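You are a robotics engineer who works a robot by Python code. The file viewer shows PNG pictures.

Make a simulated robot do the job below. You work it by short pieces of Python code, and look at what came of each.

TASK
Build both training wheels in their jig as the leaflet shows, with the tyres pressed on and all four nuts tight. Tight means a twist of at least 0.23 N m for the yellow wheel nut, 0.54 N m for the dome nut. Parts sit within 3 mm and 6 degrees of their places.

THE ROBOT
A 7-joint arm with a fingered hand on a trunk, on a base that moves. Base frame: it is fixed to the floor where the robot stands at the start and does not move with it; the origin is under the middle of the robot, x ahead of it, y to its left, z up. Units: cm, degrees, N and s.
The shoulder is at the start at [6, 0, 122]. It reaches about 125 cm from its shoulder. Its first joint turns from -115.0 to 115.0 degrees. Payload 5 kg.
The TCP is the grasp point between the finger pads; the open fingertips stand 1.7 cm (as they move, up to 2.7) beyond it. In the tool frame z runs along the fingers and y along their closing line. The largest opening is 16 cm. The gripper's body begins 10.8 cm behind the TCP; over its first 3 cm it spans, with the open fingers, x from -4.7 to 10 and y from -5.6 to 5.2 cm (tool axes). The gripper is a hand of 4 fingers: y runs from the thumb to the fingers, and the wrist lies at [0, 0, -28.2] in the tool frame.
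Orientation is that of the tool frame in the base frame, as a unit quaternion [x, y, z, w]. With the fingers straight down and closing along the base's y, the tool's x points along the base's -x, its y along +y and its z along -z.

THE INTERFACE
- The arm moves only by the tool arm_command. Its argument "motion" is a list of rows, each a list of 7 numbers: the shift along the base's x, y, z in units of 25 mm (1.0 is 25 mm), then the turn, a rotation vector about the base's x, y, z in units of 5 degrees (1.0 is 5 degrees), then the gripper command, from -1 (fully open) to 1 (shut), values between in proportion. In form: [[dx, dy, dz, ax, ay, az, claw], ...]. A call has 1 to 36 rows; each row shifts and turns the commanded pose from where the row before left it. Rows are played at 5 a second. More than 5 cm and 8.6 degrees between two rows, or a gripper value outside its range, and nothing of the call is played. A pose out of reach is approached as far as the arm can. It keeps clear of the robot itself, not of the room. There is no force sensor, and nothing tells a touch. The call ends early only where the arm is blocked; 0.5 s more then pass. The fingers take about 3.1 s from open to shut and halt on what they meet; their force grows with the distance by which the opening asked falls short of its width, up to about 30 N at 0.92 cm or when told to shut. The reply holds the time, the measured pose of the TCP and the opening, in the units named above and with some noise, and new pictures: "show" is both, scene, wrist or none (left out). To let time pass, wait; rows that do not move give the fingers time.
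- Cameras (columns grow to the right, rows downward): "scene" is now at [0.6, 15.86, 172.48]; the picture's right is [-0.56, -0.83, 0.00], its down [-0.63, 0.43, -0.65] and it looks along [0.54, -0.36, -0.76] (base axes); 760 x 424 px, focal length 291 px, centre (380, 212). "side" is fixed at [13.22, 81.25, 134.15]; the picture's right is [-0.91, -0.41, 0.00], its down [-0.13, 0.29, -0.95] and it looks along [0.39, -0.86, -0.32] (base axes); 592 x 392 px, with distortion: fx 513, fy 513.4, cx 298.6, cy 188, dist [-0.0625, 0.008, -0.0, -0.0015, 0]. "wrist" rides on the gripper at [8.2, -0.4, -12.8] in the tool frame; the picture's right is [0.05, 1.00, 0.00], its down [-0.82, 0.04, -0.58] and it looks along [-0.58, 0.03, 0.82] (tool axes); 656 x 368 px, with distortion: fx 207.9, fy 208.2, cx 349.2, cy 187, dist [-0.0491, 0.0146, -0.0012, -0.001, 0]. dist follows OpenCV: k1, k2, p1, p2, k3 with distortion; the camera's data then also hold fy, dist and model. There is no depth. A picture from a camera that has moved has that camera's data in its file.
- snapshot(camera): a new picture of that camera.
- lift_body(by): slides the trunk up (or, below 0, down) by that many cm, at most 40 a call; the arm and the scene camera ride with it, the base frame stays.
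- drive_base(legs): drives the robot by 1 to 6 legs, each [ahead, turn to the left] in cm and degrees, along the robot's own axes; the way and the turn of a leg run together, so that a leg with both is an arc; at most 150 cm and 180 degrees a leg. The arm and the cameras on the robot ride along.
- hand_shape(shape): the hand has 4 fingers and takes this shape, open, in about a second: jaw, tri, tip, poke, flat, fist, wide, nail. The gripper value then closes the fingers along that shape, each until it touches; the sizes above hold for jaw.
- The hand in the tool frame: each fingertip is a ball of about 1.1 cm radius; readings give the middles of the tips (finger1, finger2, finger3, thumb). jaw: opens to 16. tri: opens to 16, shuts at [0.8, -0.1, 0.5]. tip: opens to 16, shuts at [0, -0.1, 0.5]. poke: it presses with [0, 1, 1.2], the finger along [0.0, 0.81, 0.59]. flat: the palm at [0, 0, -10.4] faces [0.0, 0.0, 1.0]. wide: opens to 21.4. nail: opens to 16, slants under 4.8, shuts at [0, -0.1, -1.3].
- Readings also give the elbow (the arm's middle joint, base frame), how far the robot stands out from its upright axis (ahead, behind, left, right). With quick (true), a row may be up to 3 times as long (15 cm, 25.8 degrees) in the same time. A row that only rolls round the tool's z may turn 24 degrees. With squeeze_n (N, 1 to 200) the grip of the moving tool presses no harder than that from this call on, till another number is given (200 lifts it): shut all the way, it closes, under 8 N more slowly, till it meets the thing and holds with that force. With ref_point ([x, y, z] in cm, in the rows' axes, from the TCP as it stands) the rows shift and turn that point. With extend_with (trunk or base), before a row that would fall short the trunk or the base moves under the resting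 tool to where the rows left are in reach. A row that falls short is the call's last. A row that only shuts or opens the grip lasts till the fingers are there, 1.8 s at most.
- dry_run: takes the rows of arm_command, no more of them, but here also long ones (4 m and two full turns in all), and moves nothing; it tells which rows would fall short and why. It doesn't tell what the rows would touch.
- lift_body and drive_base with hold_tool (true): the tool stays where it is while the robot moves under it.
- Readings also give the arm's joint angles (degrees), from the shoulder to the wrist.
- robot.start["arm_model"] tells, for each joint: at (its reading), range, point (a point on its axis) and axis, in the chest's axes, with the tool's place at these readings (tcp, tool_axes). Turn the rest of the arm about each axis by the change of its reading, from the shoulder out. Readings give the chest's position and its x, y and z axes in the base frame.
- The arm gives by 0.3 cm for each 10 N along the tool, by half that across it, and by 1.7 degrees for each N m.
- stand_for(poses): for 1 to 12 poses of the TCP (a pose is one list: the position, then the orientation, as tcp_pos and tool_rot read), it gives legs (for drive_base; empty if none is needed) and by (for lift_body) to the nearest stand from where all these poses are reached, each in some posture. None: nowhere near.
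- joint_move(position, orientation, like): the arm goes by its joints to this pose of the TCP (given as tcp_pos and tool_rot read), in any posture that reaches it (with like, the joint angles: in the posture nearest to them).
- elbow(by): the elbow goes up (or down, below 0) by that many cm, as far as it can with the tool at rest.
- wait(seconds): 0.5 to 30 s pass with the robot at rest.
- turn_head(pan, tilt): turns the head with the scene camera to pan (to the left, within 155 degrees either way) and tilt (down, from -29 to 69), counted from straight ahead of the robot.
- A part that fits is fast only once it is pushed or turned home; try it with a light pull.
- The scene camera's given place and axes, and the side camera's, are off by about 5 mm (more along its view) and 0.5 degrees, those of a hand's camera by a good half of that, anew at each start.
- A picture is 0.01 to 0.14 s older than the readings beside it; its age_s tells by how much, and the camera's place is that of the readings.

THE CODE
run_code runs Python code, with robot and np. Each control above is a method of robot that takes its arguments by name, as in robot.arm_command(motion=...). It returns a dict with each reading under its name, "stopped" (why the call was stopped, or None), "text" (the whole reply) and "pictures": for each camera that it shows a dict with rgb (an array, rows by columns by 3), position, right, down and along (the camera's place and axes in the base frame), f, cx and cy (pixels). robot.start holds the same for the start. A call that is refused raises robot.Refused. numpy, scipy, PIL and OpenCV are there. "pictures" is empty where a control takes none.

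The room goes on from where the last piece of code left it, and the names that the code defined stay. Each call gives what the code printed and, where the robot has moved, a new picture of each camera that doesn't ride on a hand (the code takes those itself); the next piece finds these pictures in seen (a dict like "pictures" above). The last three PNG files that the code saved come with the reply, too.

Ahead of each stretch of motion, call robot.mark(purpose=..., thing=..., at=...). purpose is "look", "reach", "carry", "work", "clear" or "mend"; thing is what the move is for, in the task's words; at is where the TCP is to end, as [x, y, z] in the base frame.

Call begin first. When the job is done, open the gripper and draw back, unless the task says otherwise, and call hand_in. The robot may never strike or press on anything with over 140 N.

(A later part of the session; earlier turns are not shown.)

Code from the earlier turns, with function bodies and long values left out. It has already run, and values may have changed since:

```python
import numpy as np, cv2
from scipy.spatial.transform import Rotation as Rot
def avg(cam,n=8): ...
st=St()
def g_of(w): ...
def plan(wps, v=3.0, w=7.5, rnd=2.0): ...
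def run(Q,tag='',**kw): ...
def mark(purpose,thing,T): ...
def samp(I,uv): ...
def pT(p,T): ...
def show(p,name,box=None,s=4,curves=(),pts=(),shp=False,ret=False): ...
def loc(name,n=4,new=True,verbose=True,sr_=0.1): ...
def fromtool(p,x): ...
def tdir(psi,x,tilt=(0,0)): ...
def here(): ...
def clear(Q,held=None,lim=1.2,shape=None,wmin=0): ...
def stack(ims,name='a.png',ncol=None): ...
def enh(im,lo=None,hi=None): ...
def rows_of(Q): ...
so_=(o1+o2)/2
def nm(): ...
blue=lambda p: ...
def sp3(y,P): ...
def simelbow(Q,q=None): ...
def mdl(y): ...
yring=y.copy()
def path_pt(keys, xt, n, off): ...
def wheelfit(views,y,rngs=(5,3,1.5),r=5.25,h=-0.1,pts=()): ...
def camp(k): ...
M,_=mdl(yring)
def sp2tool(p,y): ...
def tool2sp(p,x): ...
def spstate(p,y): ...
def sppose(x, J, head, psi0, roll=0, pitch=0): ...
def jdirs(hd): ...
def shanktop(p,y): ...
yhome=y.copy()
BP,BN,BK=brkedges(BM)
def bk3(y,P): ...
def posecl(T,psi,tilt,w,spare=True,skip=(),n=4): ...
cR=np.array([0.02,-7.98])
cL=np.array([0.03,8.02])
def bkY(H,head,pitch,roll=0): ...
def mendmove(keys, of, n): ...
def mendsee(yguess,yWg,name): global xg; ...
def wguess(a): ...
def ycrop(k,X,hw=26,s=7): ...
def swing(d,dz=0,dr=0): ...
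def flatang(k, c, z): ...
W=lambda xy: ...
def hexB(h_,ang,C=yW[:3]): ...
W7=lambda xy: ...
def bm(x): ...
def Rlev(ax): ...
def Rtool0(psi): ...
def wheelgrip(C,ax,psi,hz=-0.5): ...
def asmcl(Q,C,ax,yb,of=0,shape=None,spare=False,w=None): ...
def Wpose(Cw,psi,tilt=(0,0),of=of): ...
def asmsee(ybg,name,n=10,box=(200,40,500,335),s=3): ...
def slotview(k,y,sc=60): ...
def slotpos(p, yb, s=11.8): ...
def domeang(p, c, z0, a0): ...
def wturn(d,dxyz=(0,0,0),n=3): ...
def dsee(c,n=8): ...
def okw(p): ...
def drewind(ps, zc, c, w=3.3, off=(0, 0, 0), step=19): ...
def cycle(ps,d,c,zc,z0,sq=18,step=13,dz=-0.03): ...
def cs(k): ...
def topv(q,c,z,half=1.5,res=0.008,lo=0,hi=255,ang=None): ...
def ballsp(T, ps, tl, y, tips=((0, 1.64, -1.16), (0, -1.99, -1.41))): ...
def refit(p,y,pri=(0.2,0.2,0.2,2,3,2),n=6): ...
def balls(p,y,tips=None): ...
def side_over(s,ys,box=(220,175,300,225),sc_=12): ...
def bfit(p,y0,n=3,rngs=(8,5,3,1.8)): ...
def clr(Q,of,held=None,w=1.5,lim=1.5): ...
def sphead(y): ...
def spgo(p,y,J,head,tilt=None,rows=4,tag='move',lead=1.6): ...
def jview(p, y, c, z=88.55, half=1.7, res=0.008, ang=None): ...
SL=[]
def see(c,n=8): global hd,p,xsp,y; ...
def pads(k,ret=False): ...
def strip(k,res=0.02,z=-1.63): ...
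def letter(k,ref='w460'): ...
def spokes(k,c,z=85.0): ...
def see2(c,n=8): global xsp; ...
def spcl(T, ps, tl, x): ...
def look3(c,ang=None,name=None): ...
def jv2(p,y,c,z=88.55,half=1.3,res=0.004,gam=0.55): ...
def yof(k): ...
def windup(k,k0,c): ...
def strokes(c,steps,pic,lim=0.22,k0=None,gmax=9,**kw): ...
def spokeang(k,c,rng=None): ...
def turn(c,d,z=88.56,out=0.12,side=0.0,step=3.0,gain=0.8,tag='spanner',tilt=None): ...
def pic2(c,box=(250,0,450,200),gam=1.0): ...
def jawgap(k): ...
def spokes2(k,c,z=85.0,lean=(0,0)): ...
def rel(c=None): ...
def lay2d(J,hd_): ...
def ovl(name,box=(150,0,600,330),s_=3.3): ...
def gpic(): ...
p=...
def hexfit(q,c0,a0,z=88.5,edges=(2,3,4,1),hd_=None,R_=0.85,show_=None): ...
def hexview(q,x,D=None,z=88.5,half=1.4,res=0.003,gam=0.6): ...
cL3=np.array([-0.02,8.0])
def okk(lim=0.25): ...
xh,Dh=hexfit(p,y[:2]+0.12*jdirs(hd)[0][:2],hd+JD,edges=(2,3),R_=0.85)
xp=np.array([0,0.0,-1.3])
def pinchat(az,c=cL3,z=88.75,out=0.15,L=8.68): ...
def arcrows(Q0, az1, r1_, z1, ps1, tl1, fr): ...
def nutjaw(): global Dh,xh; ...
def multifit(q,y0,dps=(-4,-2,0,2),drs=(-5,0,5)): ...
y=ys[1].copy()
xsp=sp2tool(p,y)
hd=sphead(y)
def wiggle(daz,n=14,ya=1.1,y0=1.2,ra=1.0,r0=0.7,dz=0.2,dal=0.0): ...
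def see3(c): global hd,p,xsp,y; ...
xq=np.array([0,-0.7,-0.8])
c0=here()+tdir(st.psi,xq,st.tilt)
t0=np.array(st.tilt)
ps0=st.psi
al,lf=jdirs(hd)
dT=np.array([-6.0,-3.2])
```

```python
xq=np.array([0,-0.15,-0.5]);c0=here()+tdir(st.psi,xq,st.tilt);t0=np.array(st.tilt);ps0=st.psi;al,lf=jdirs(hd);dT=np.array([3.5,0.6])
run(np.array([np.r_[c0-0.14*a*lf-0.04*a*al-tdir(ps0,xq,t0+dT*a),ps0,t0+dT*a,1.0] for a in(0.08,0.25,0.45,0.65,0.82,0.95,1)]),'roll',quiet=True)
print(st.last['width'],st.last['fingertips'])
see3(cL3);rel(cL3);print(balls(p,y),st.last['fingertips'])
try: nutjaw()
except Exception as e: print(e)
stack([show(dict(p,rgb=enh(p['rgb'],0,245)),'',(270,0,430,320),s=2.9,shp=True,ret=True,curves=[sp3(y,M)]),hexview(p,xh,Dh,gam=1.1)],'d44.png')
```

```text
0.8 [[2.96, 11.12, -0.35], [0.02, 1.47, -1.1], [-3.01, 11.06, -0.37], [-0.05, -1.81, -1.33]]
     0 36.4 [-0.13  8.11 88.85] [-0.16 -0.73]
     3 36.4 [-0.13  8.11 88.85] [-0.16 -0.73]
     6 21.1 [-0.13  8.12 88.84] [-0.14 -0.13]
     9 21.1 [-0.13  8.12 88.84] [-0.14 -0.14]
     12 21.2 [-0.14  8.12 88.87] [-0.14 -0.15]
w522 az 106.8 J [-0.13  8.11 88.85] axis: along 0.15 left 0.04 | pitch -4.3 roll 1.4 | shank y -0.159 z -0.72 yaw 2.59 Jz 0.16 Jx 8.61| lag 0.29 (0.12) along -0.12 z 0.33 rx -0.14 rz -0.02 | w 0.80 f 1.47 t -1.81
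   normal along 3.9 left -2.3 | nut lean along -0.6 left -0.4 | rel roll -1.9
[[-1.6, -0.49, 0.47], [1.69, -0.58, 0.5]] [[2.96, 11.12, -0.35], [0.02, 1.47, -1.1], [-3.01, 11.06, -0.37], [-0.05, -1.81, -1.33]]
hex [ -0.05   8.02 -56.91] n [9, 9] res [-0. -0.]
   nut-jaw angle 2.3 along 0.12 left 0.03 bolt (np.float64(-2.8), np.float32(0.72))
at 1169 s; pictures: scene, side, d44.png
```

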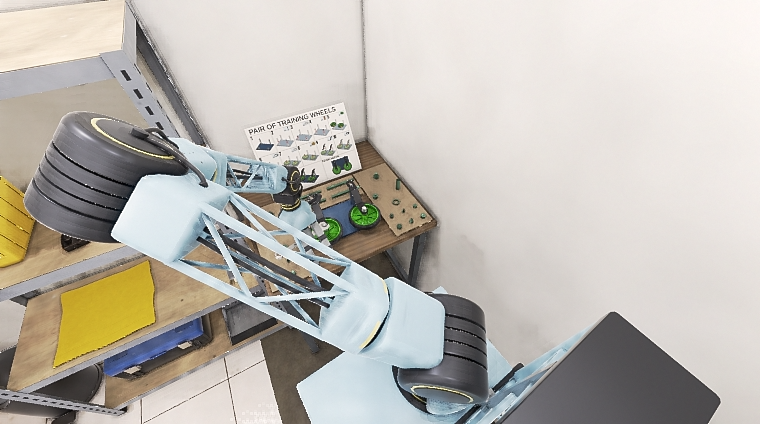

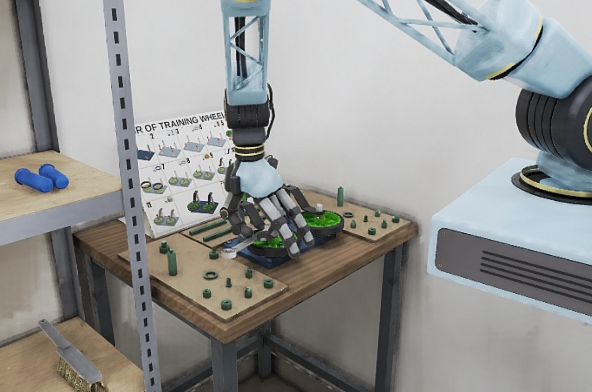

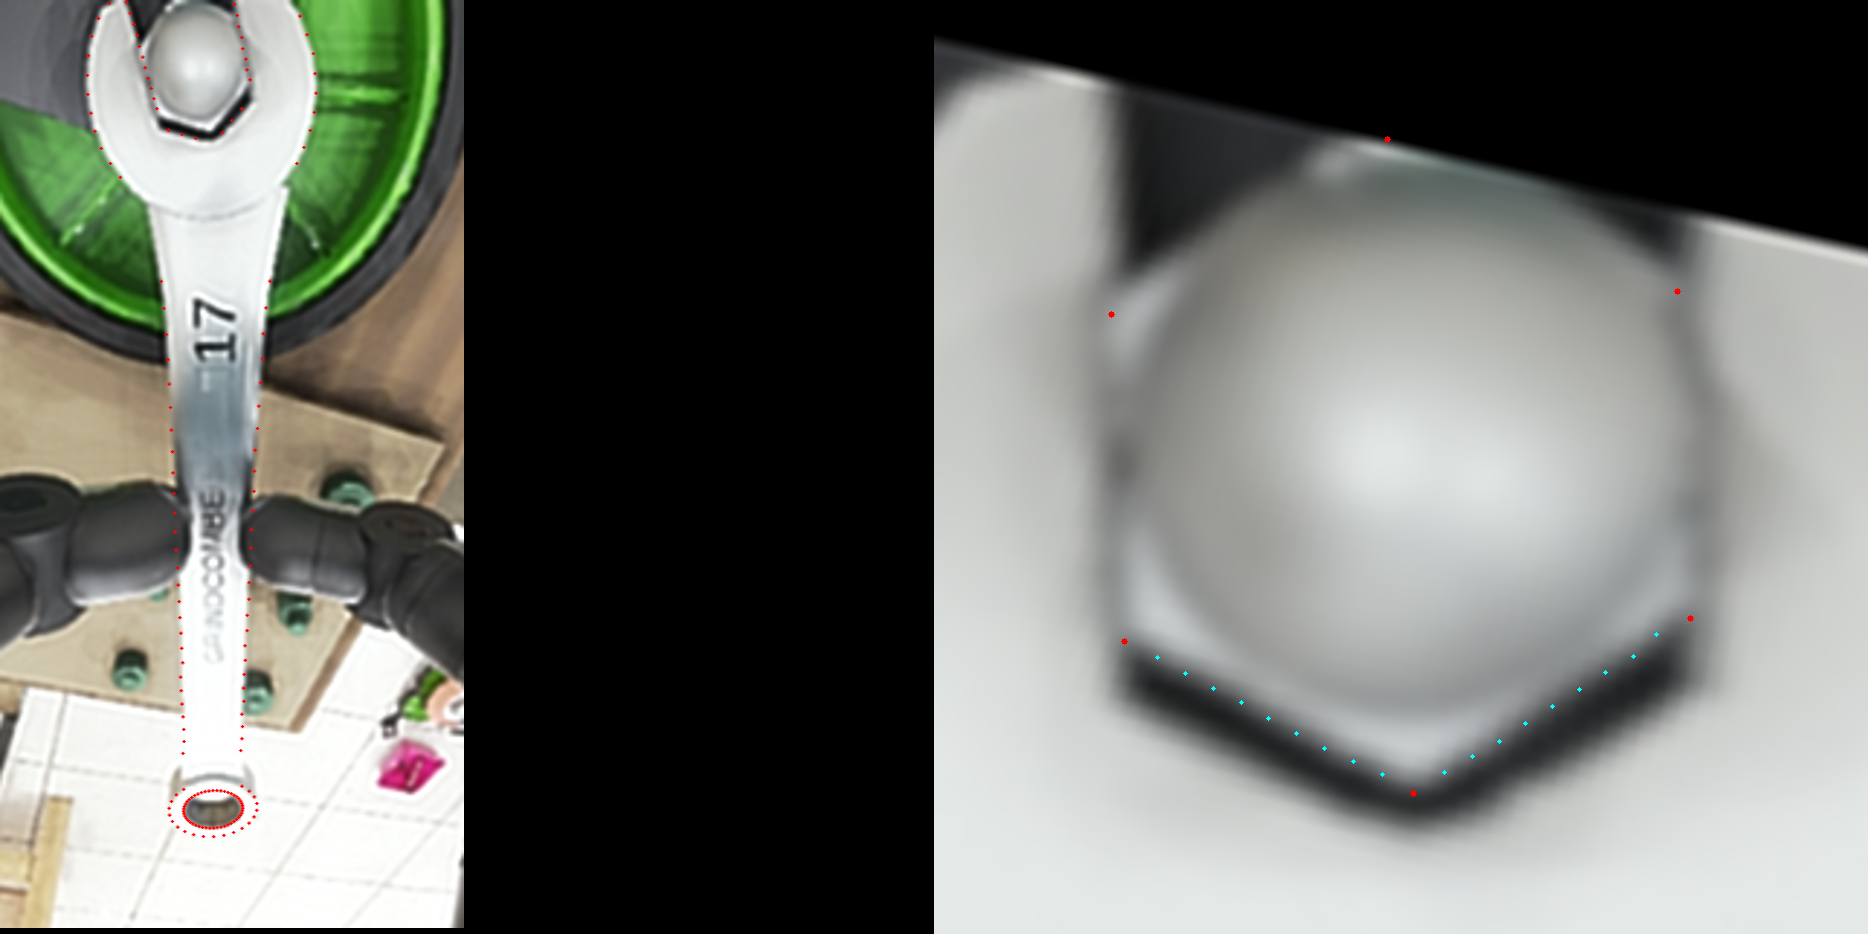

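```python
c0=here()+tdir(st.psi,xq,st.tilt);t0=np.array(st.tilt);ps0=st.psi;al,lf=jdirs(hd);dT=np.array([-1.0,0.0])
run(np.array([np.r_[c0+[0,0,0.35*a]-tdir(ps0+1.4*a,xq,t0+dT*a),ps0+1.4*a,t0+dT*a,1.0] for a in(0.08,0.25,0.45,0.65,0.82,0.95,1)]),'lift',quiet=True)
print(st.last['width'],st.last['fingertips'])
see3(cL3);rel(cL3);print(balls(p,y),st.last['fingertips'])
try: nutjaw()
except Exception as e: print(e)
stack([show(dict(p,rgb=enh(p['rgb'],0,245)),'',(270,0,430,320),s=2.9,shp=True,ret=True,curves=[sp3(y,M)]),hexview(p,xh,Dh,gam=1.1)],'d44.png')
```

```text
0.77 [[2.96, 10.59, -0.1], [0.02, 1.47, -1.1], [-3.01, 10.52, -0.14], [-0.05, -1.81, -1.33]]
     0 36.2 [-0.04  8.24 88.86] [-0.16 -0.72]
     3 21.0 [-0.05  8.26 88.87] [-0.13 -0.12]
     6 21.0 [-0.05  8.26 88.87] [-0.13 -0.12]
     9 36.2 [-0.04  8.24 88.87] [-0.16 -0.73]
     12 10.2 [ 0.31  8.12 91.38] [-0.15 -0.96]
w524 az 106.4 J [-0.04  8.24 88.86] axis: along 0.22 left -0.10 | pitch -6.8 roll -0.9 | shank y -0.164 z -0.72 yaw 0.83 Jz 0.51 Jx 8.62| lag 0.12 (0.09) along -0.22 z 0.39 rx -0.04 rz -0.06 | w 0.77 f 1.47 t -1.81
   normal along 6.8 left -0.8 | nut lean along -1.2 left 1.0 | rel roll -1.8
[[-1.62, -0.48, 0.43], [1.67, -0.48, 0.54]] [[2.96, 10.59, -0.1], [0.02, 1.47, -1.1], [-3.01, 10.52, -0.14], [-0.05, -1.81, -1.33]]
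hex [  0.02   8.15 -56.96] n [9, 9] res [-0. -0.]
   nut-jaw angle 2.6 along 0.10 left 0.01 bolt (np.float64(-3.4), np.float32(0.73))
at 1170 s; pictures: scene, side, d44.png
```

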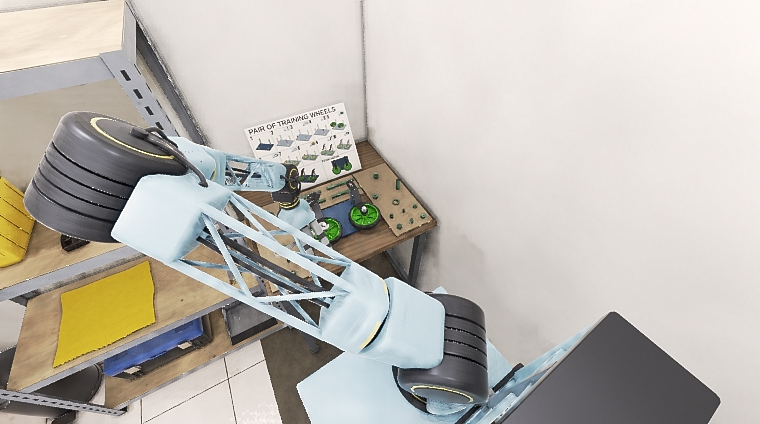

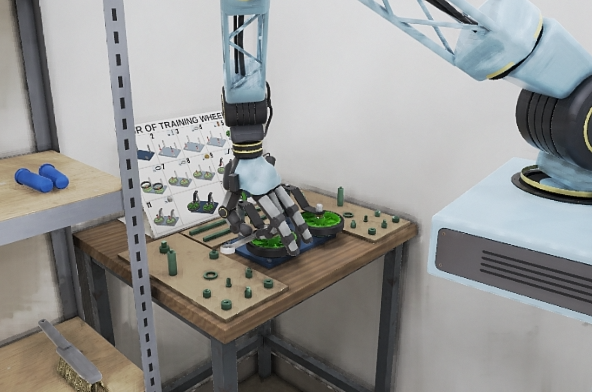

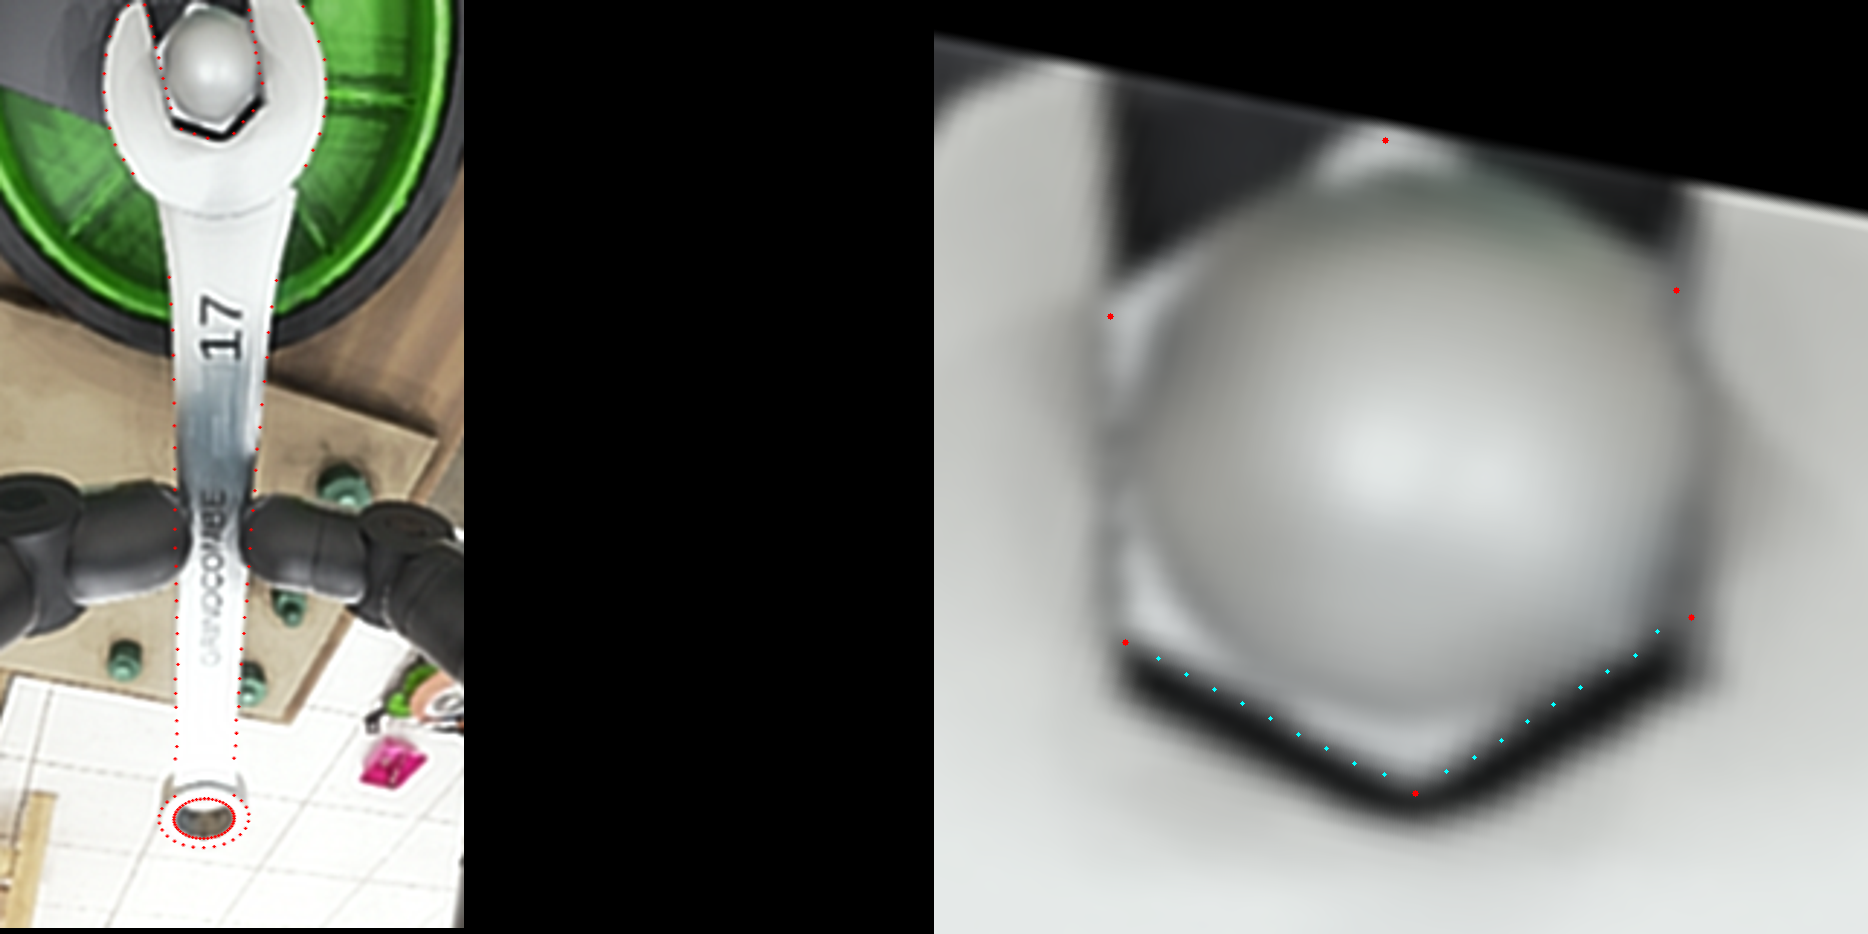

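```python
c0=here()+tdir(st.psi,xq,st.tilt);t0=np.array(st.tilt);ps0=st.psi;al,lf=jdirs(hd);dT=np.array([-1.8,0.0]);dd=tdir(ps0,(0.07,0.03,0))
run(np.array([np.r_[c0+dd*a-tdir(ps0,xq,t0+dT*a),ps0,t0+dT*a,1.0] for a in(0.1,0.3,0.5,0.7,0.9,1)]),'roll',quiet=True)
print(st.last['width'],st.last['fingertips'])
see3(cL3);rel(cL3);print(balls(p,y),st.last['fingertips'])
try: nutjaw()
except Exception as e: print(e)
stack([show(dict(p,rgb=enh(p['rgb'],0,245)),'',(270,0,430,320),s=2.9,shp=True,ret=True,curves=[sp3(y,M)]),hexview(p,xh,Dh,gam=1.1)],'d44.png')
```

```text
0.78 [[2.99, 9.42, 0.4], [-0.02, 1.44, -1.13], [-2.99, 9.51, 0.44], [0.03, -1.88, -1.42]]
     0 44.2 [ 0.01  8.1  90.24] [-0.15 -0.66]
     3 30.4 [ 0.03  8.11 90.23] [-0.15 -0.34]
     6 44.1 [ 0.01  8.1  90.23] [-0.15 -0.65]
     9 44.1 [ 0.01  8.1  90.22] [-0.16 -0.65]
     12 29.9 [ 0.03  8.11 90.22] [-0.15 -0.39]
w526 az 106.2 J [ 0.01  8.1  90.23] axis: along 0.07 left -0.07 | pitch 2.1 roll 0.5 | shank y -0.154 z -0.65 yaw 0.62 Jz -0.76 Jx 8.65| lag 0.04 (-0.15) along -0.15 z 0.47 rx -0.04 rz -0.14 | w 0.78 f 1.44 t -1.88
   normal along -2.2 left 0.0 | nut lean along 0.3 left 0.8 | rel roll -0.7
[[-1.54, -0.58, 0.62], [1.79, -0.7, 0.6]] [[2.99, 9.42, 0.4], [-0.02, 1.44, -1.13], [-2.99, 9.51, 0.44], [0.03, -1.88, -1.42]]
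hex [ -0.03   8.   -57.67] n [9, 9] res [-0. -0.]
   nut-jaw angle 2.1 along 0.07 left -0.08 bolt (np.float64(-2.4), np.float32(0.78))
at 1172 s; pictures: scene, side, d44.png
```

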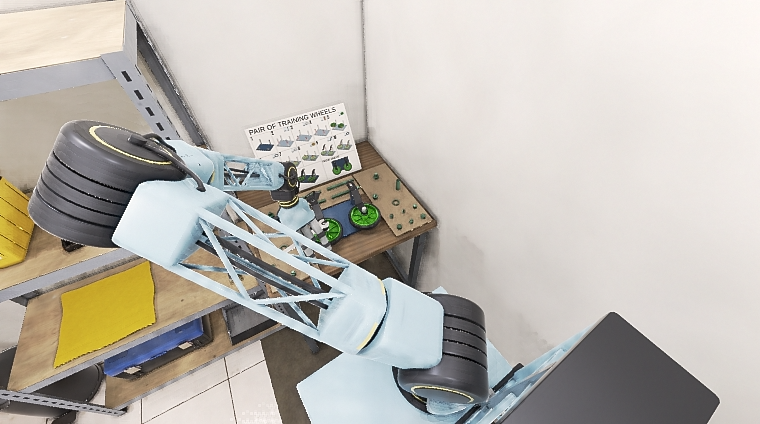

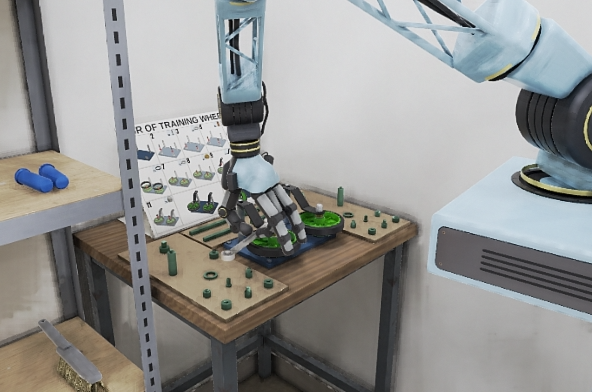

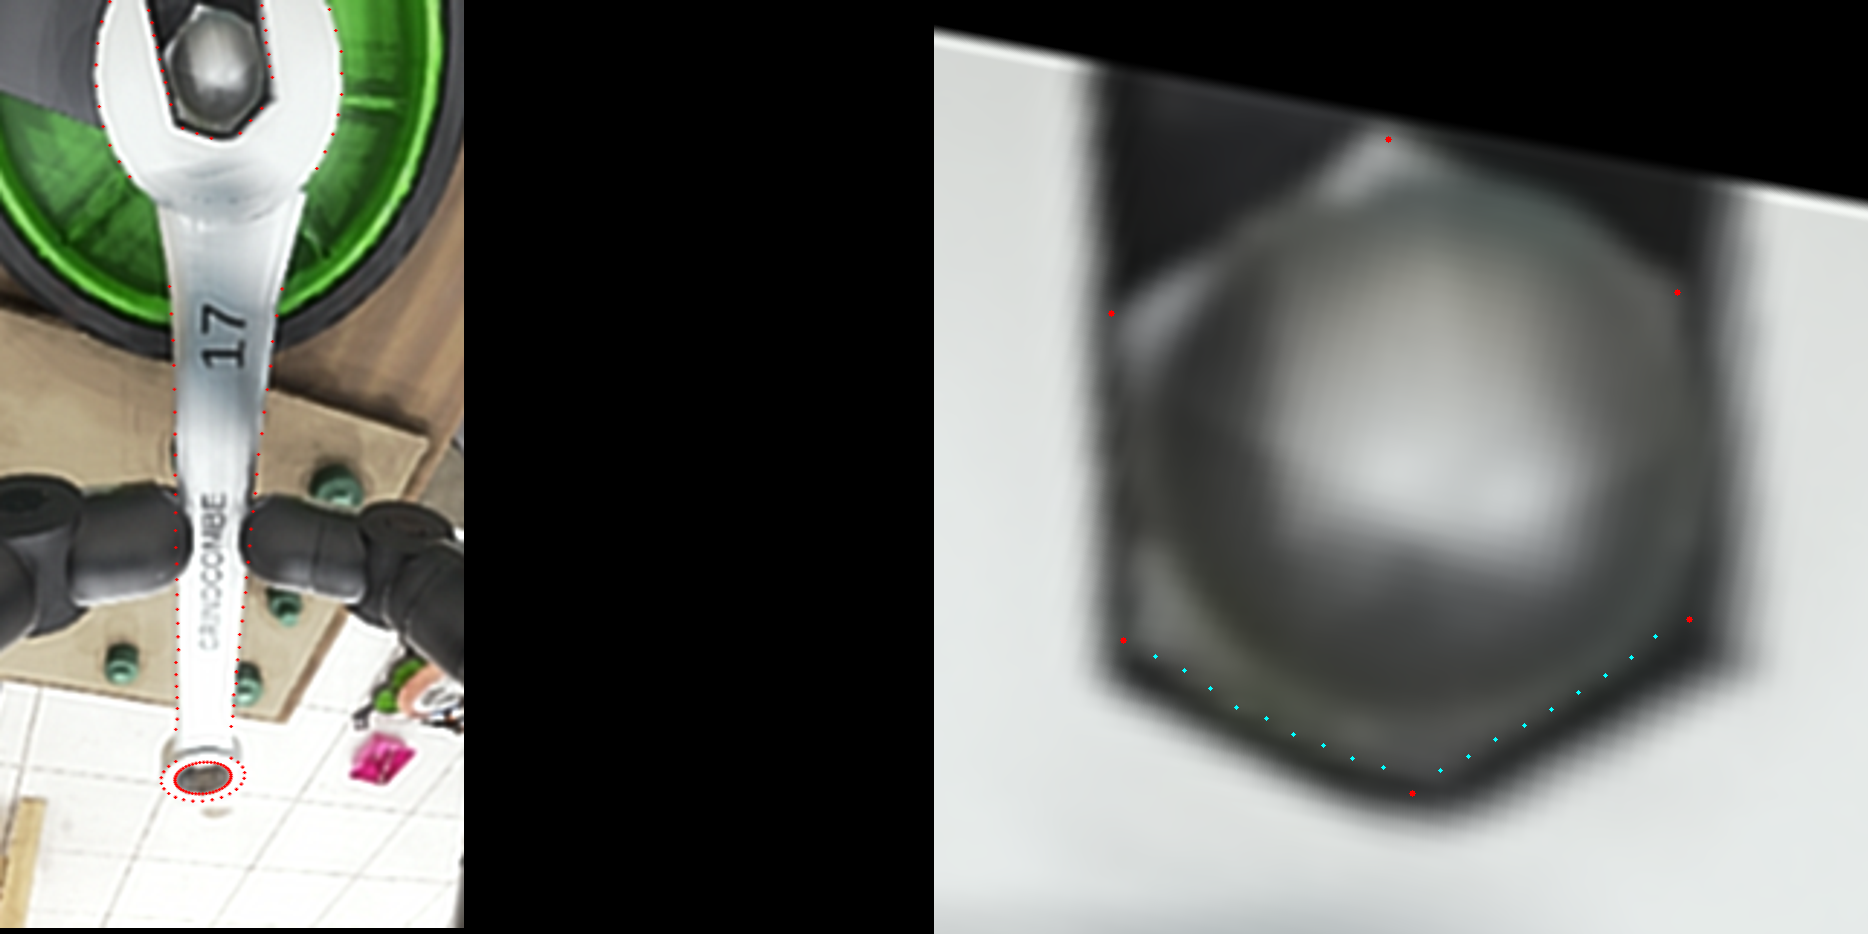

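```python
print(yhome,sphead(yhome))
JH=np.array(yhome[:3]);hdH=sphead(yhome)
TH_,psH,tlH=sppose(xsp,JH,hdH,-271);print(TH_,psH,tlH,st.tilt,st.off)
J0=y[:3].copy();xj=xsp[:3].copy();tlH=np.array(tlH)
keys=[(J0+[0,0,0.3],st.psi,st.tilt),(J0+[-0.1,0,1.0],st.psi,st.tilt),(J0+[-2.2,-1.0,1.4],st.psi-2,tlH),(np.array([-8.0,-3.5,90.3]),psH+5,tlH),(JH+[0,0.9,6.0],psH,tlH),(JH+[0,0.1,3.4],psH,tlH),(JH+[0,0,1.6],psH,tlH),(JH+[0,0,1.0],psH,tlH)]
Q=path_pt(keys,xj,[1,2,2,6,3,2,2,2],st.off);Q[:,6]=1
for q in Q:
    a=spcl(q[:3]+st.off,q[3],q[4:6],xsp);print(a[0][:3].round(1),a[1][:2],a[2])
print(posecl(TH_,psH,tlH,2.7));print(robot.dry_run(motion=rows_of(Q))['text'][:100]);print(simelbow(Q))
```

```text
[-9.63 -8.86 80.69  0.22 -0.43  0.73] -89.66525104185041
[-10.14  -0.2   80.13] -270.3411070482168 (np.float64(-5.387782904453251), np.float64(-1.0409247102012735)) [-4.8  1. ] [-0.08  0.14  0.47]
[ 0.   8.1 90.5] [('domeL', 1.86), ('boltL', 2.44)] [('whlL', 4.45), ('domeL', 6.76)]
[-0.   8.1 90.9] [('domeL', 1.91), ('boltL', 2.57)] [('whlL', 4.77), ('domeL', 6.82)]
[-0.1  8.1 91.2] [('domeL', 2.02), ('boltL', 2.74)] [('whlL', 5.09), ('domeL', 6.9)]
[-1.1  7.6 91.4] [('domeL', 2.0), ('boltL', 2.75)] [('whlL', 5.28), ('domeL', 6.66)]
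[-2.2  7.1 91.6] [('domeL', 2.33), ('boltL', 3.09)] [('whlL', 5.52), ('domeL', 6.52)]
[-3.2  5.3 91.4] [('domeL', 2.39), ('boltL', 3.1)] [('domeL', 4.86), ('whlL', 5.03)]
[-4.1  3.6 91.2] [('domeL', 3.4), ('boltL', 4.02)] [('domeL', 3.32), ('boltL', 4.07)]
[-5.1  1.8 91. ] [('whlL', 4.42), ('domeL', 4.51)] [('domeL', 2.12), ('boltL', 2.9)]
[-6.1  0.  90.7] [('whlL', 4.25), ('domeL', 5.56)] [('domeL', 1.58), ('boltL', 2.36)]
[-7.  -1.7 90.5] [('whlL', 4.22), ('whlR', 6.4)] [('domeL', 1.95), ('boltL', 2.67)]
[-8.  -3.5 90.3] [('whlL', 4.38), ('whlR', 5.68)] [('domeL', 3.08), ('boltL', 3.74)]
[-8.5 -5.  89.1] [('whlL', 3.59), ('whlR', 4.45)] [('whlL', 2.75), ('domeL', 3.73)]
[-9.1 -6.5 87.9] [('whlL', 3.02), ('whlR', 3.53)] [('whlL', 1.85), ('whlR', 4.53)]
[-9.6 -8.  86.7] [('whlL', 2.56), ('whlR', 3.13)] [('whlL', 1.91), ('whlR', 2.86)]
[-9.6 -8.4 85.4] [('whlL', 2.47), ('whlR', 3.01)] [('whlL', 1.77), ('whlR', 2.17)]
[-9.6 -8.8 84.1] [('whlL', 2.39), ('whlR', 2.91)] [('whlR', 1.45), ('whlL', 1.77)]
[-9.6 -8.8 83.2] [('table', 2.24), ('whlL', 2.38)] [('whlR', 1.18), ('whlL', 1.62)]
[-9.6 -8.9 82.3] [('table', 1.34), ('whlL', 2.37)] [('whlR', 0.9), ('whlL', 1.45)]
[-9.6 -8.9 82. ] [('table', 1.04), ('whlL', 2.37)] [('whlR', 0.75), ('table', 1.27)]
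[-9.6 -8.9 81.7] [('table', 0.74), ('whlL', 2.37)] [('whlR', 0.62), ('table', 0.97)]
[('table', -0.09), ('whlR', 0.27), ('jig', 0.64), ('whlL', 0.92)]
every row is in reach
fingertips at the last pose, as now bent (base frame): [[39.9, -18.8, 81.5], [
(array([36.7, 36.7, 36.7, 36.1, 35.5, 34.8, 34.1, 33.3, 32.4, 31.5, 30.5, 29.6, 28.7, 27.6, 27.2, 26.8, 26.6, 26.4, 26.4, 26.3]), array([-26.,  60., -46., 123.,  74.,  41., 111.]))
at 1172 s; pictures: scene, side
```

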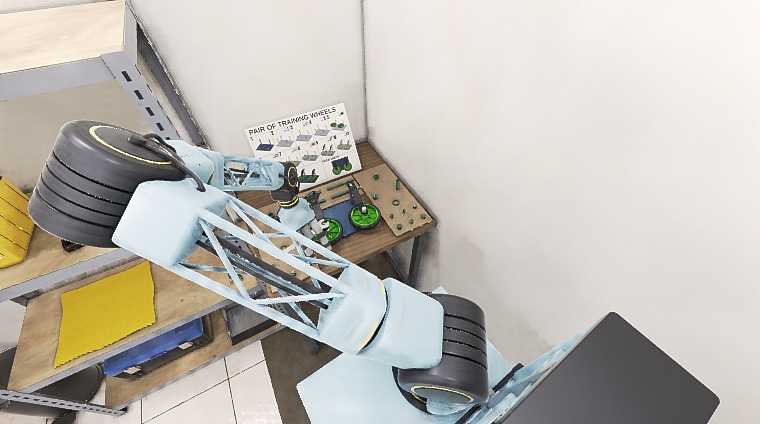

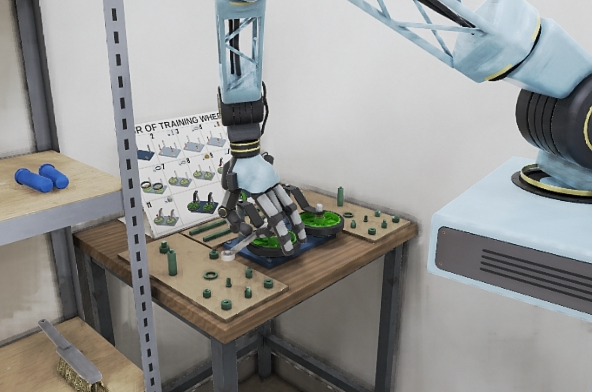

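```python
JH=np.array(yhome[:3])+[-0.65,0.3,0];TH_,psH,tlH=sppose(xsp,JH,hdH,-271);tlH=np.array(tlH)
keys=[(J0+[0,0,0.3],st.psi,st.tilt),(J0+[-0.1,0,1.0],st.psi,st.tilt),(J0+[-2.6,-0.7,1.4],st.psi-2,tlH),(np.array([-8.8,-3.0,90.4]),psH+5,tlH),(JH+[0,0.9,6.0],psH,tlH),(JH+[0,0.1,3.4],psH,tlH),(JH+[0,0,1.5],psH,tlH),(JH+[0,0,0.8],psH,tlH)]
Q=path_pt(keys,xj,[1,2,2,6,3,2,2,2],st.off);Q[:,6]=1
print([spcl(q[:3]+st.off,q[3],q[4:6],xsp)[2][0] for q in Q[6:]],posecl(TH_,psH,tlH,2.5))
mark('carry','spanner',TH_);run(Q,'home',squeeze_n=8)
p=loc(nm(),n=8);y=refit(p,tool2sp(p,xsp),pri=(0.3,0.3,0.3,2,3,2));spstate(p,y);xsp=sp2tool(p,y);print(st.last['fingertips'],st.last['width'])
ovl('d46.png',(60,0,600,330),3)
```

```text
[('domeL', 3.8), ('domeL', 2.72), ('domeL', 2.25), ('domeL', 2.58), ('domeL', 3.6), ('whlL', 2.83), ('whlL', 1.98), ('whlL', 2.05), ('whlL', 1.92), ('whlL', 1.85), ('whlL', 1.64), ('whlR', 1.32), ('table', 1.12), ('table', 0.77)] [('table', -0.08), ('whlR', 0.82), ('whlL', 0.9), ('jig', 1.27)]
home t 1176.3 T [-10.82   0.14  80.76] err [-0.11  0.17  0.3 ] rot [-0.16  0.18 -0.03] w 0.72 j7 111.0 
  ELBOW [-19.69  26.42 144.72]
 loc w527 n 37 med 0.08 dv [-0.04  0.04  0.05  0.02  0.07 -0.02] sd [0.05 0.06 0.04] tool [-10.93   0.11  80.77] off [-0.22  0.14  0.31] roff [-0.12  0.32  0.06]
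   J [-10.42  -8.56  81.29] heading -89.7 pitch -0.1 roll -1.5 | shank top at pinch [-0.16 -0.65] J in tool [ 8.66 -0.49 -0.72]
[[2.99, 9.42, 0.4], [-0.01, 1.43, -1.09], [-3.0, 9.34, 0.44], [0.03, -1.88, -1.42]] 0.72
at 1176 s; pictures: scene, side, d46.png
```

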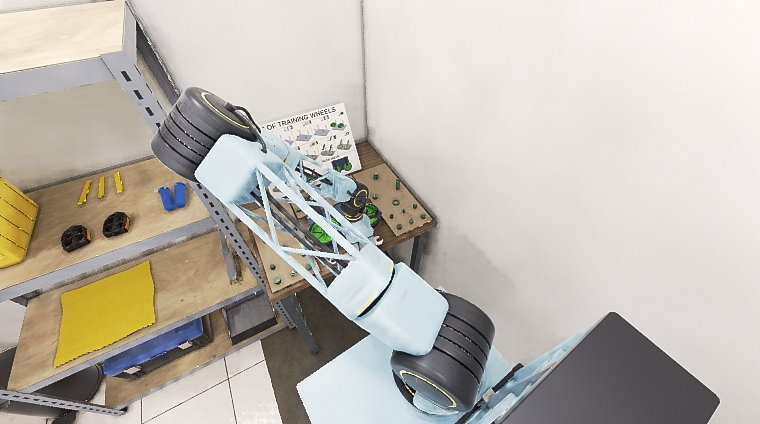

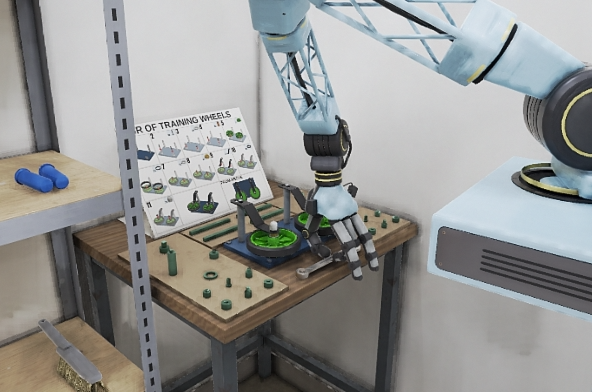

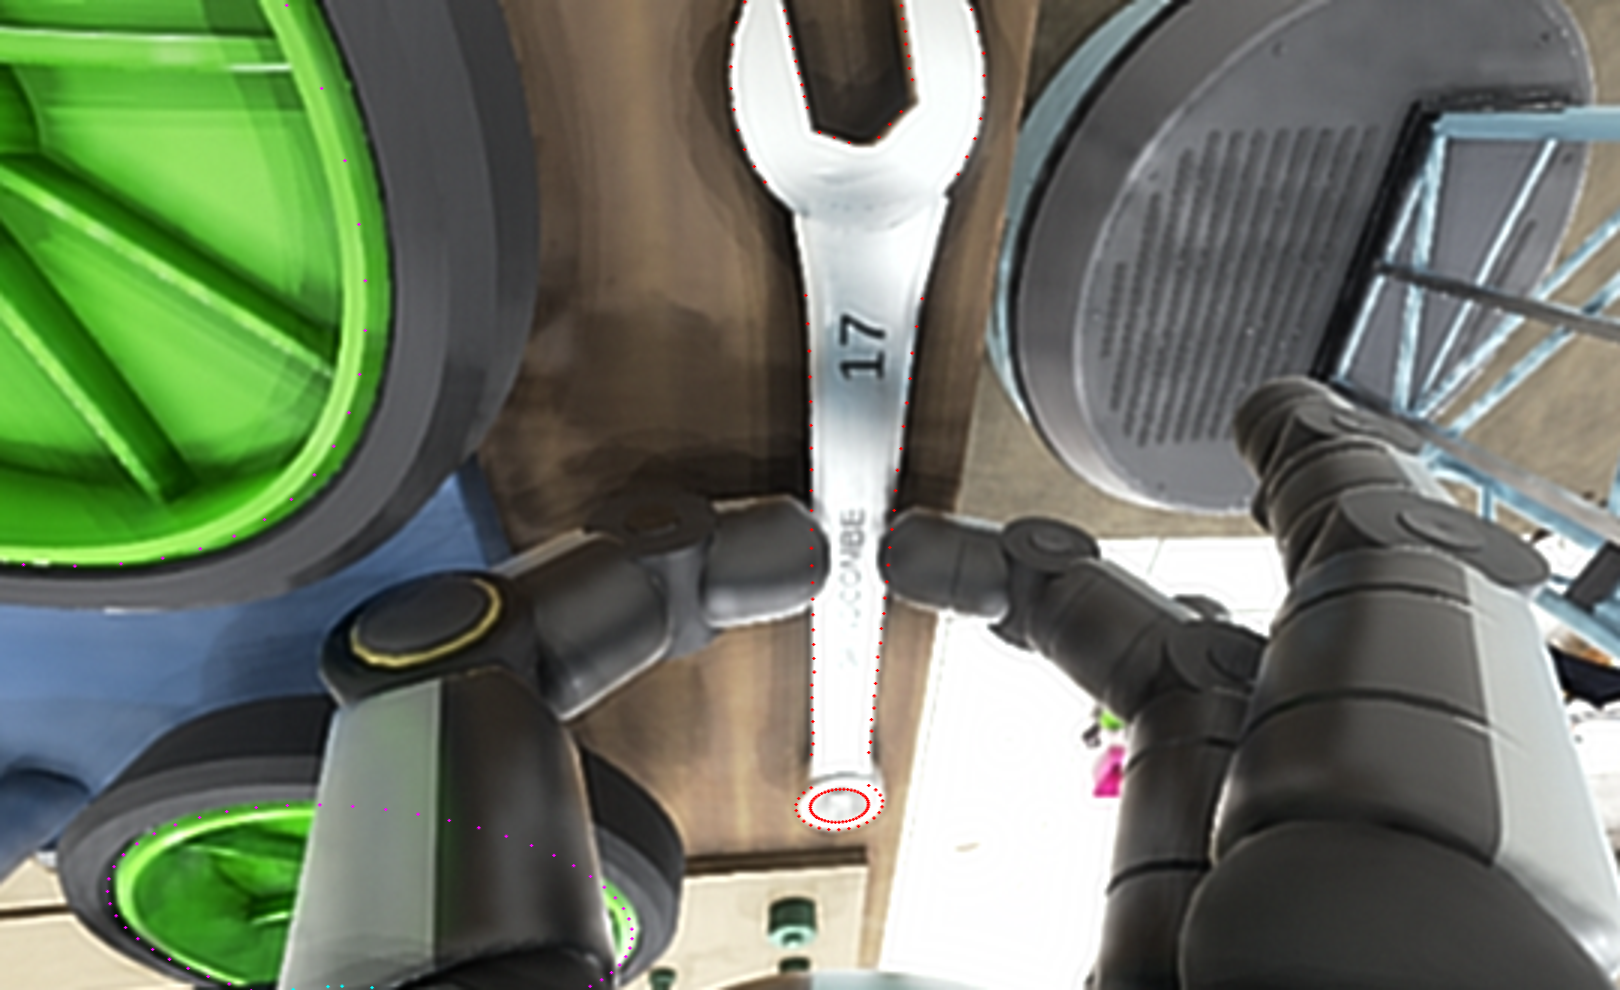

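```python
T0=here();ps=st.psi;tl=np.array(st.tilt);ysp=y.copy();ysp[2]=80.7
run(np.array([np.r_[T0+[0.03,0,dz],ps,tl,1.0] for dz in(-0.2,-0.45,-0.58)]),'lay')
mark('clear','spanner',T0+st.off+[-0.3,0,7])
rows=[(-0.58,0,1.3),(-0.58,0,1.8),(-0.58,0,2.3),(-0.58,0,2.6),(-0.55,0,2.6),(-0.3,0,2.6),(0.4,0,2.6),(1.6,0,2.6),(3.3,-0.1,2.6),(5.3,-0.3,2.8),(7.2,-0.4,3.0),(8.6,-0.5,3.2),(9.2,-0.5,3.3)]
Q=np.array([np.r_[T0+[0.03+du,0,dz],ps,tl,g_of(w)] for dz,du,w in rows]);run(Q,'let go')
p=loc(nm(),n=8);y=refit(p,ysp,pri=(0.3,0.3,0.2,2,2,2));spstate(p,y);print(y-yhome)
ovl('d46.png',(0,0,656,368),2.8)
```

```text
lay t 1177.3 T [-10.81   0.19  80.18] err [-0.13  0.22  0.3 ] rot [-0.16  0.18 -0.03] w 0.73 j7 110.5 
  ELBOW [-18.89  26.18 144.26]
let go t 1181.4 T [-11.23   0.09  90.06] err [-0.05  0.12  0.4 ] rot [-0.13  0.02  0.03] w 3.18 j7 117.6 
  ELBOW [-24.84  28.01 151.16]
 loc w528 n 108 med 0.12 dv [-0.06  0.06 -0.14  0.01  0.07  0.  ] sd [0.04 0.05 0.04] tool [-11.33   0.06  90.07] off [-0.14  0.09  0.41] roff [-0.1   0.06  0.04]
   J [-10.38  -8.61  80.96] heading -89.6 pitch 0.7 roll -0.7 | shank top at pinch [-1.5   9.02] J in tool [ 8.81 -1.85  8.83]
[-0.75  0.25  0.27 -0.87  1.14  0.1 ]
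at 1181 s; pictures: scene, side, d46.png
```

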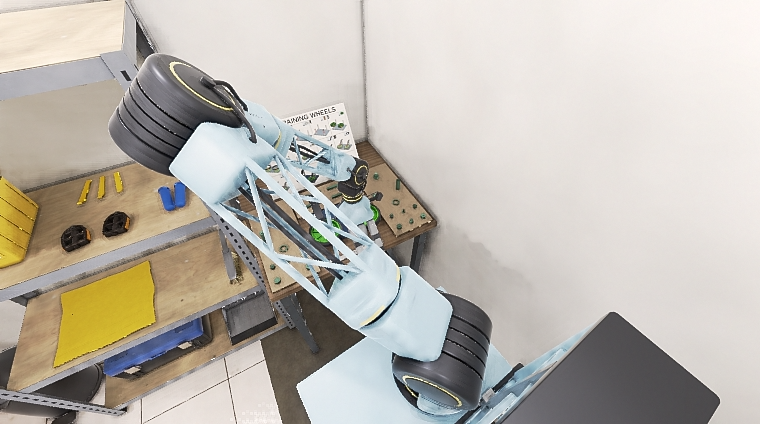

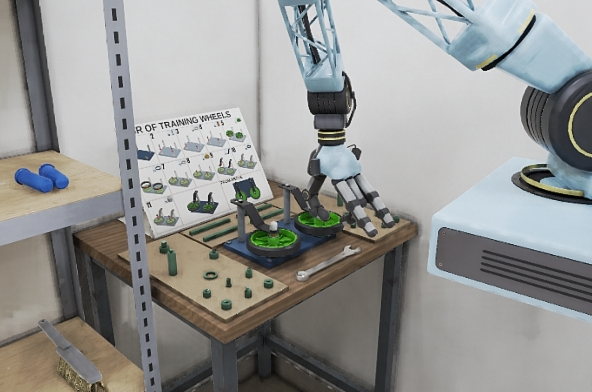

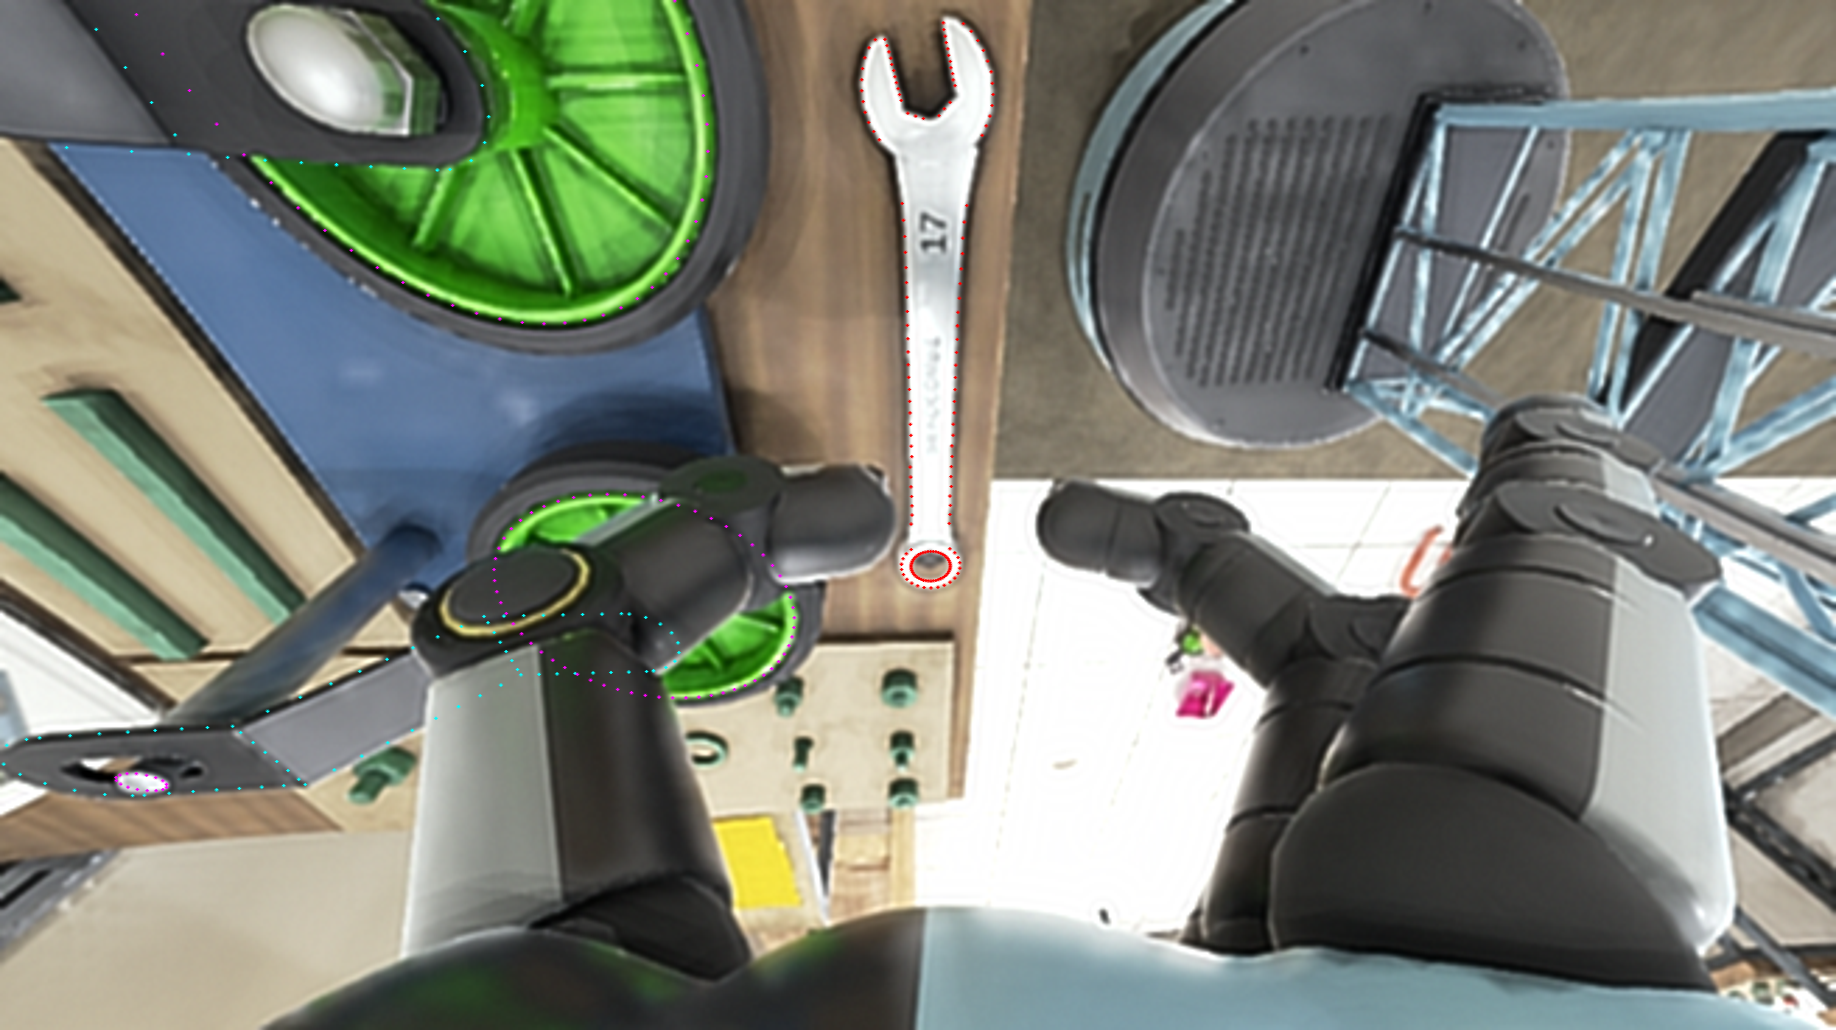

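```python
Tend=np.array([-14.0,-1.0,103.0])
Q=plan([(Tend,st.psi,16,(0,0))],v=2.0,w=7.5);print(len(Q));clear(Q,lim=3);print(simelbow(Q),robot.dry_run(motion=rows_of(Q))['text'][:60])
mark('clear','training wheels',Tend);run(Q,'draw back')
p=loc(nm(),n=10);s=avg('side',12)
for c in (cL,cR): wheelfit([(p,np.zeros(2),0.7,3,1.5),(s,so_,1.5,10,0.6)],[0,c[1],85.95,0,0],rngs=(5,3,1.5))
ybR=bfit(p,bkY([0.03,-7.98,87.48],0,0));ybL=bfit(p,bkY([0.05,8.02,87.5],0,0))
ovl('d46.png',(0,0,420,300),4.2)
show(s,'d47.png',(205,165,385,295),s=9,shp=True,curves=[pT(s,np.vstack([bk3(bkY([0.03,-7.98,87.48],0,0),BP),bk3(bkY([0.05,8.02,87.5],0,0),BP)]))+so_])
```

```text
14
  clear: {}
(array([27.6, 27.6, 27.6, 27.6, 27.6, 27.6, 27.6, 27.5, 27.5, 27.5, 27.5, 27.4, 27.4, 27.4]), array([-45.,  37., -72., 133.,  52.,  47., 122.])) every row is in reach
fingertips at the last pose, as now be
draw back t 1184.6 T [-14.19  -0.99 103.22] err [-0.19  0.01  0.22] rot [-0.11 -0.35  0.05] w 9.58 j7 122.3 
  ELBOW [-36.16  27.37 160.47]
 loc w529 n 142 med 0.12 dv [-0.05  0.01  0.04 -0.02  0.02  0.04] sd [0.05 0.06 0.05] tool [-14.27  -1.01 103.3 ] off [-0.27 -0.01  0.3 ] roff [-0.09 -0.17  0.11]
  rim [-0.05  8.06 85.95 -0.44 -1.19] axis [-0.02  0.01  1.  ] lean 1.3 n [78, 78] 132 head bottom [ 0.02  8.04 82.6 ] nut mid [-0.07  8.07 86.92]
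  rim [-0.08 -7.92 85.84  0.19 -1.35] axis [-0.02 -0.    1.  ] lean 1.4 n [64, 78] 132 head bottom [-0.   -7.91 82.49] nut mid [-0.1  -7.92 86.81]
   hole [ 0.31 -8.02 87.39] heading -0.3 pitch -0.3 roll -0.1 slot [11.52 -8.07 91.37] grip in tool [  6.94 -20.78  14.54] n 48
   hole [ 0.27  8.1  87.31] heading -0.3 pitch 0.1 roll -2.7 slot [11.46  8.24 91.36] grip in tool [ -9.26 -20.66  14.56] n 34
at 1185 s; pictures: scene, side, d46.png, d47.png
```

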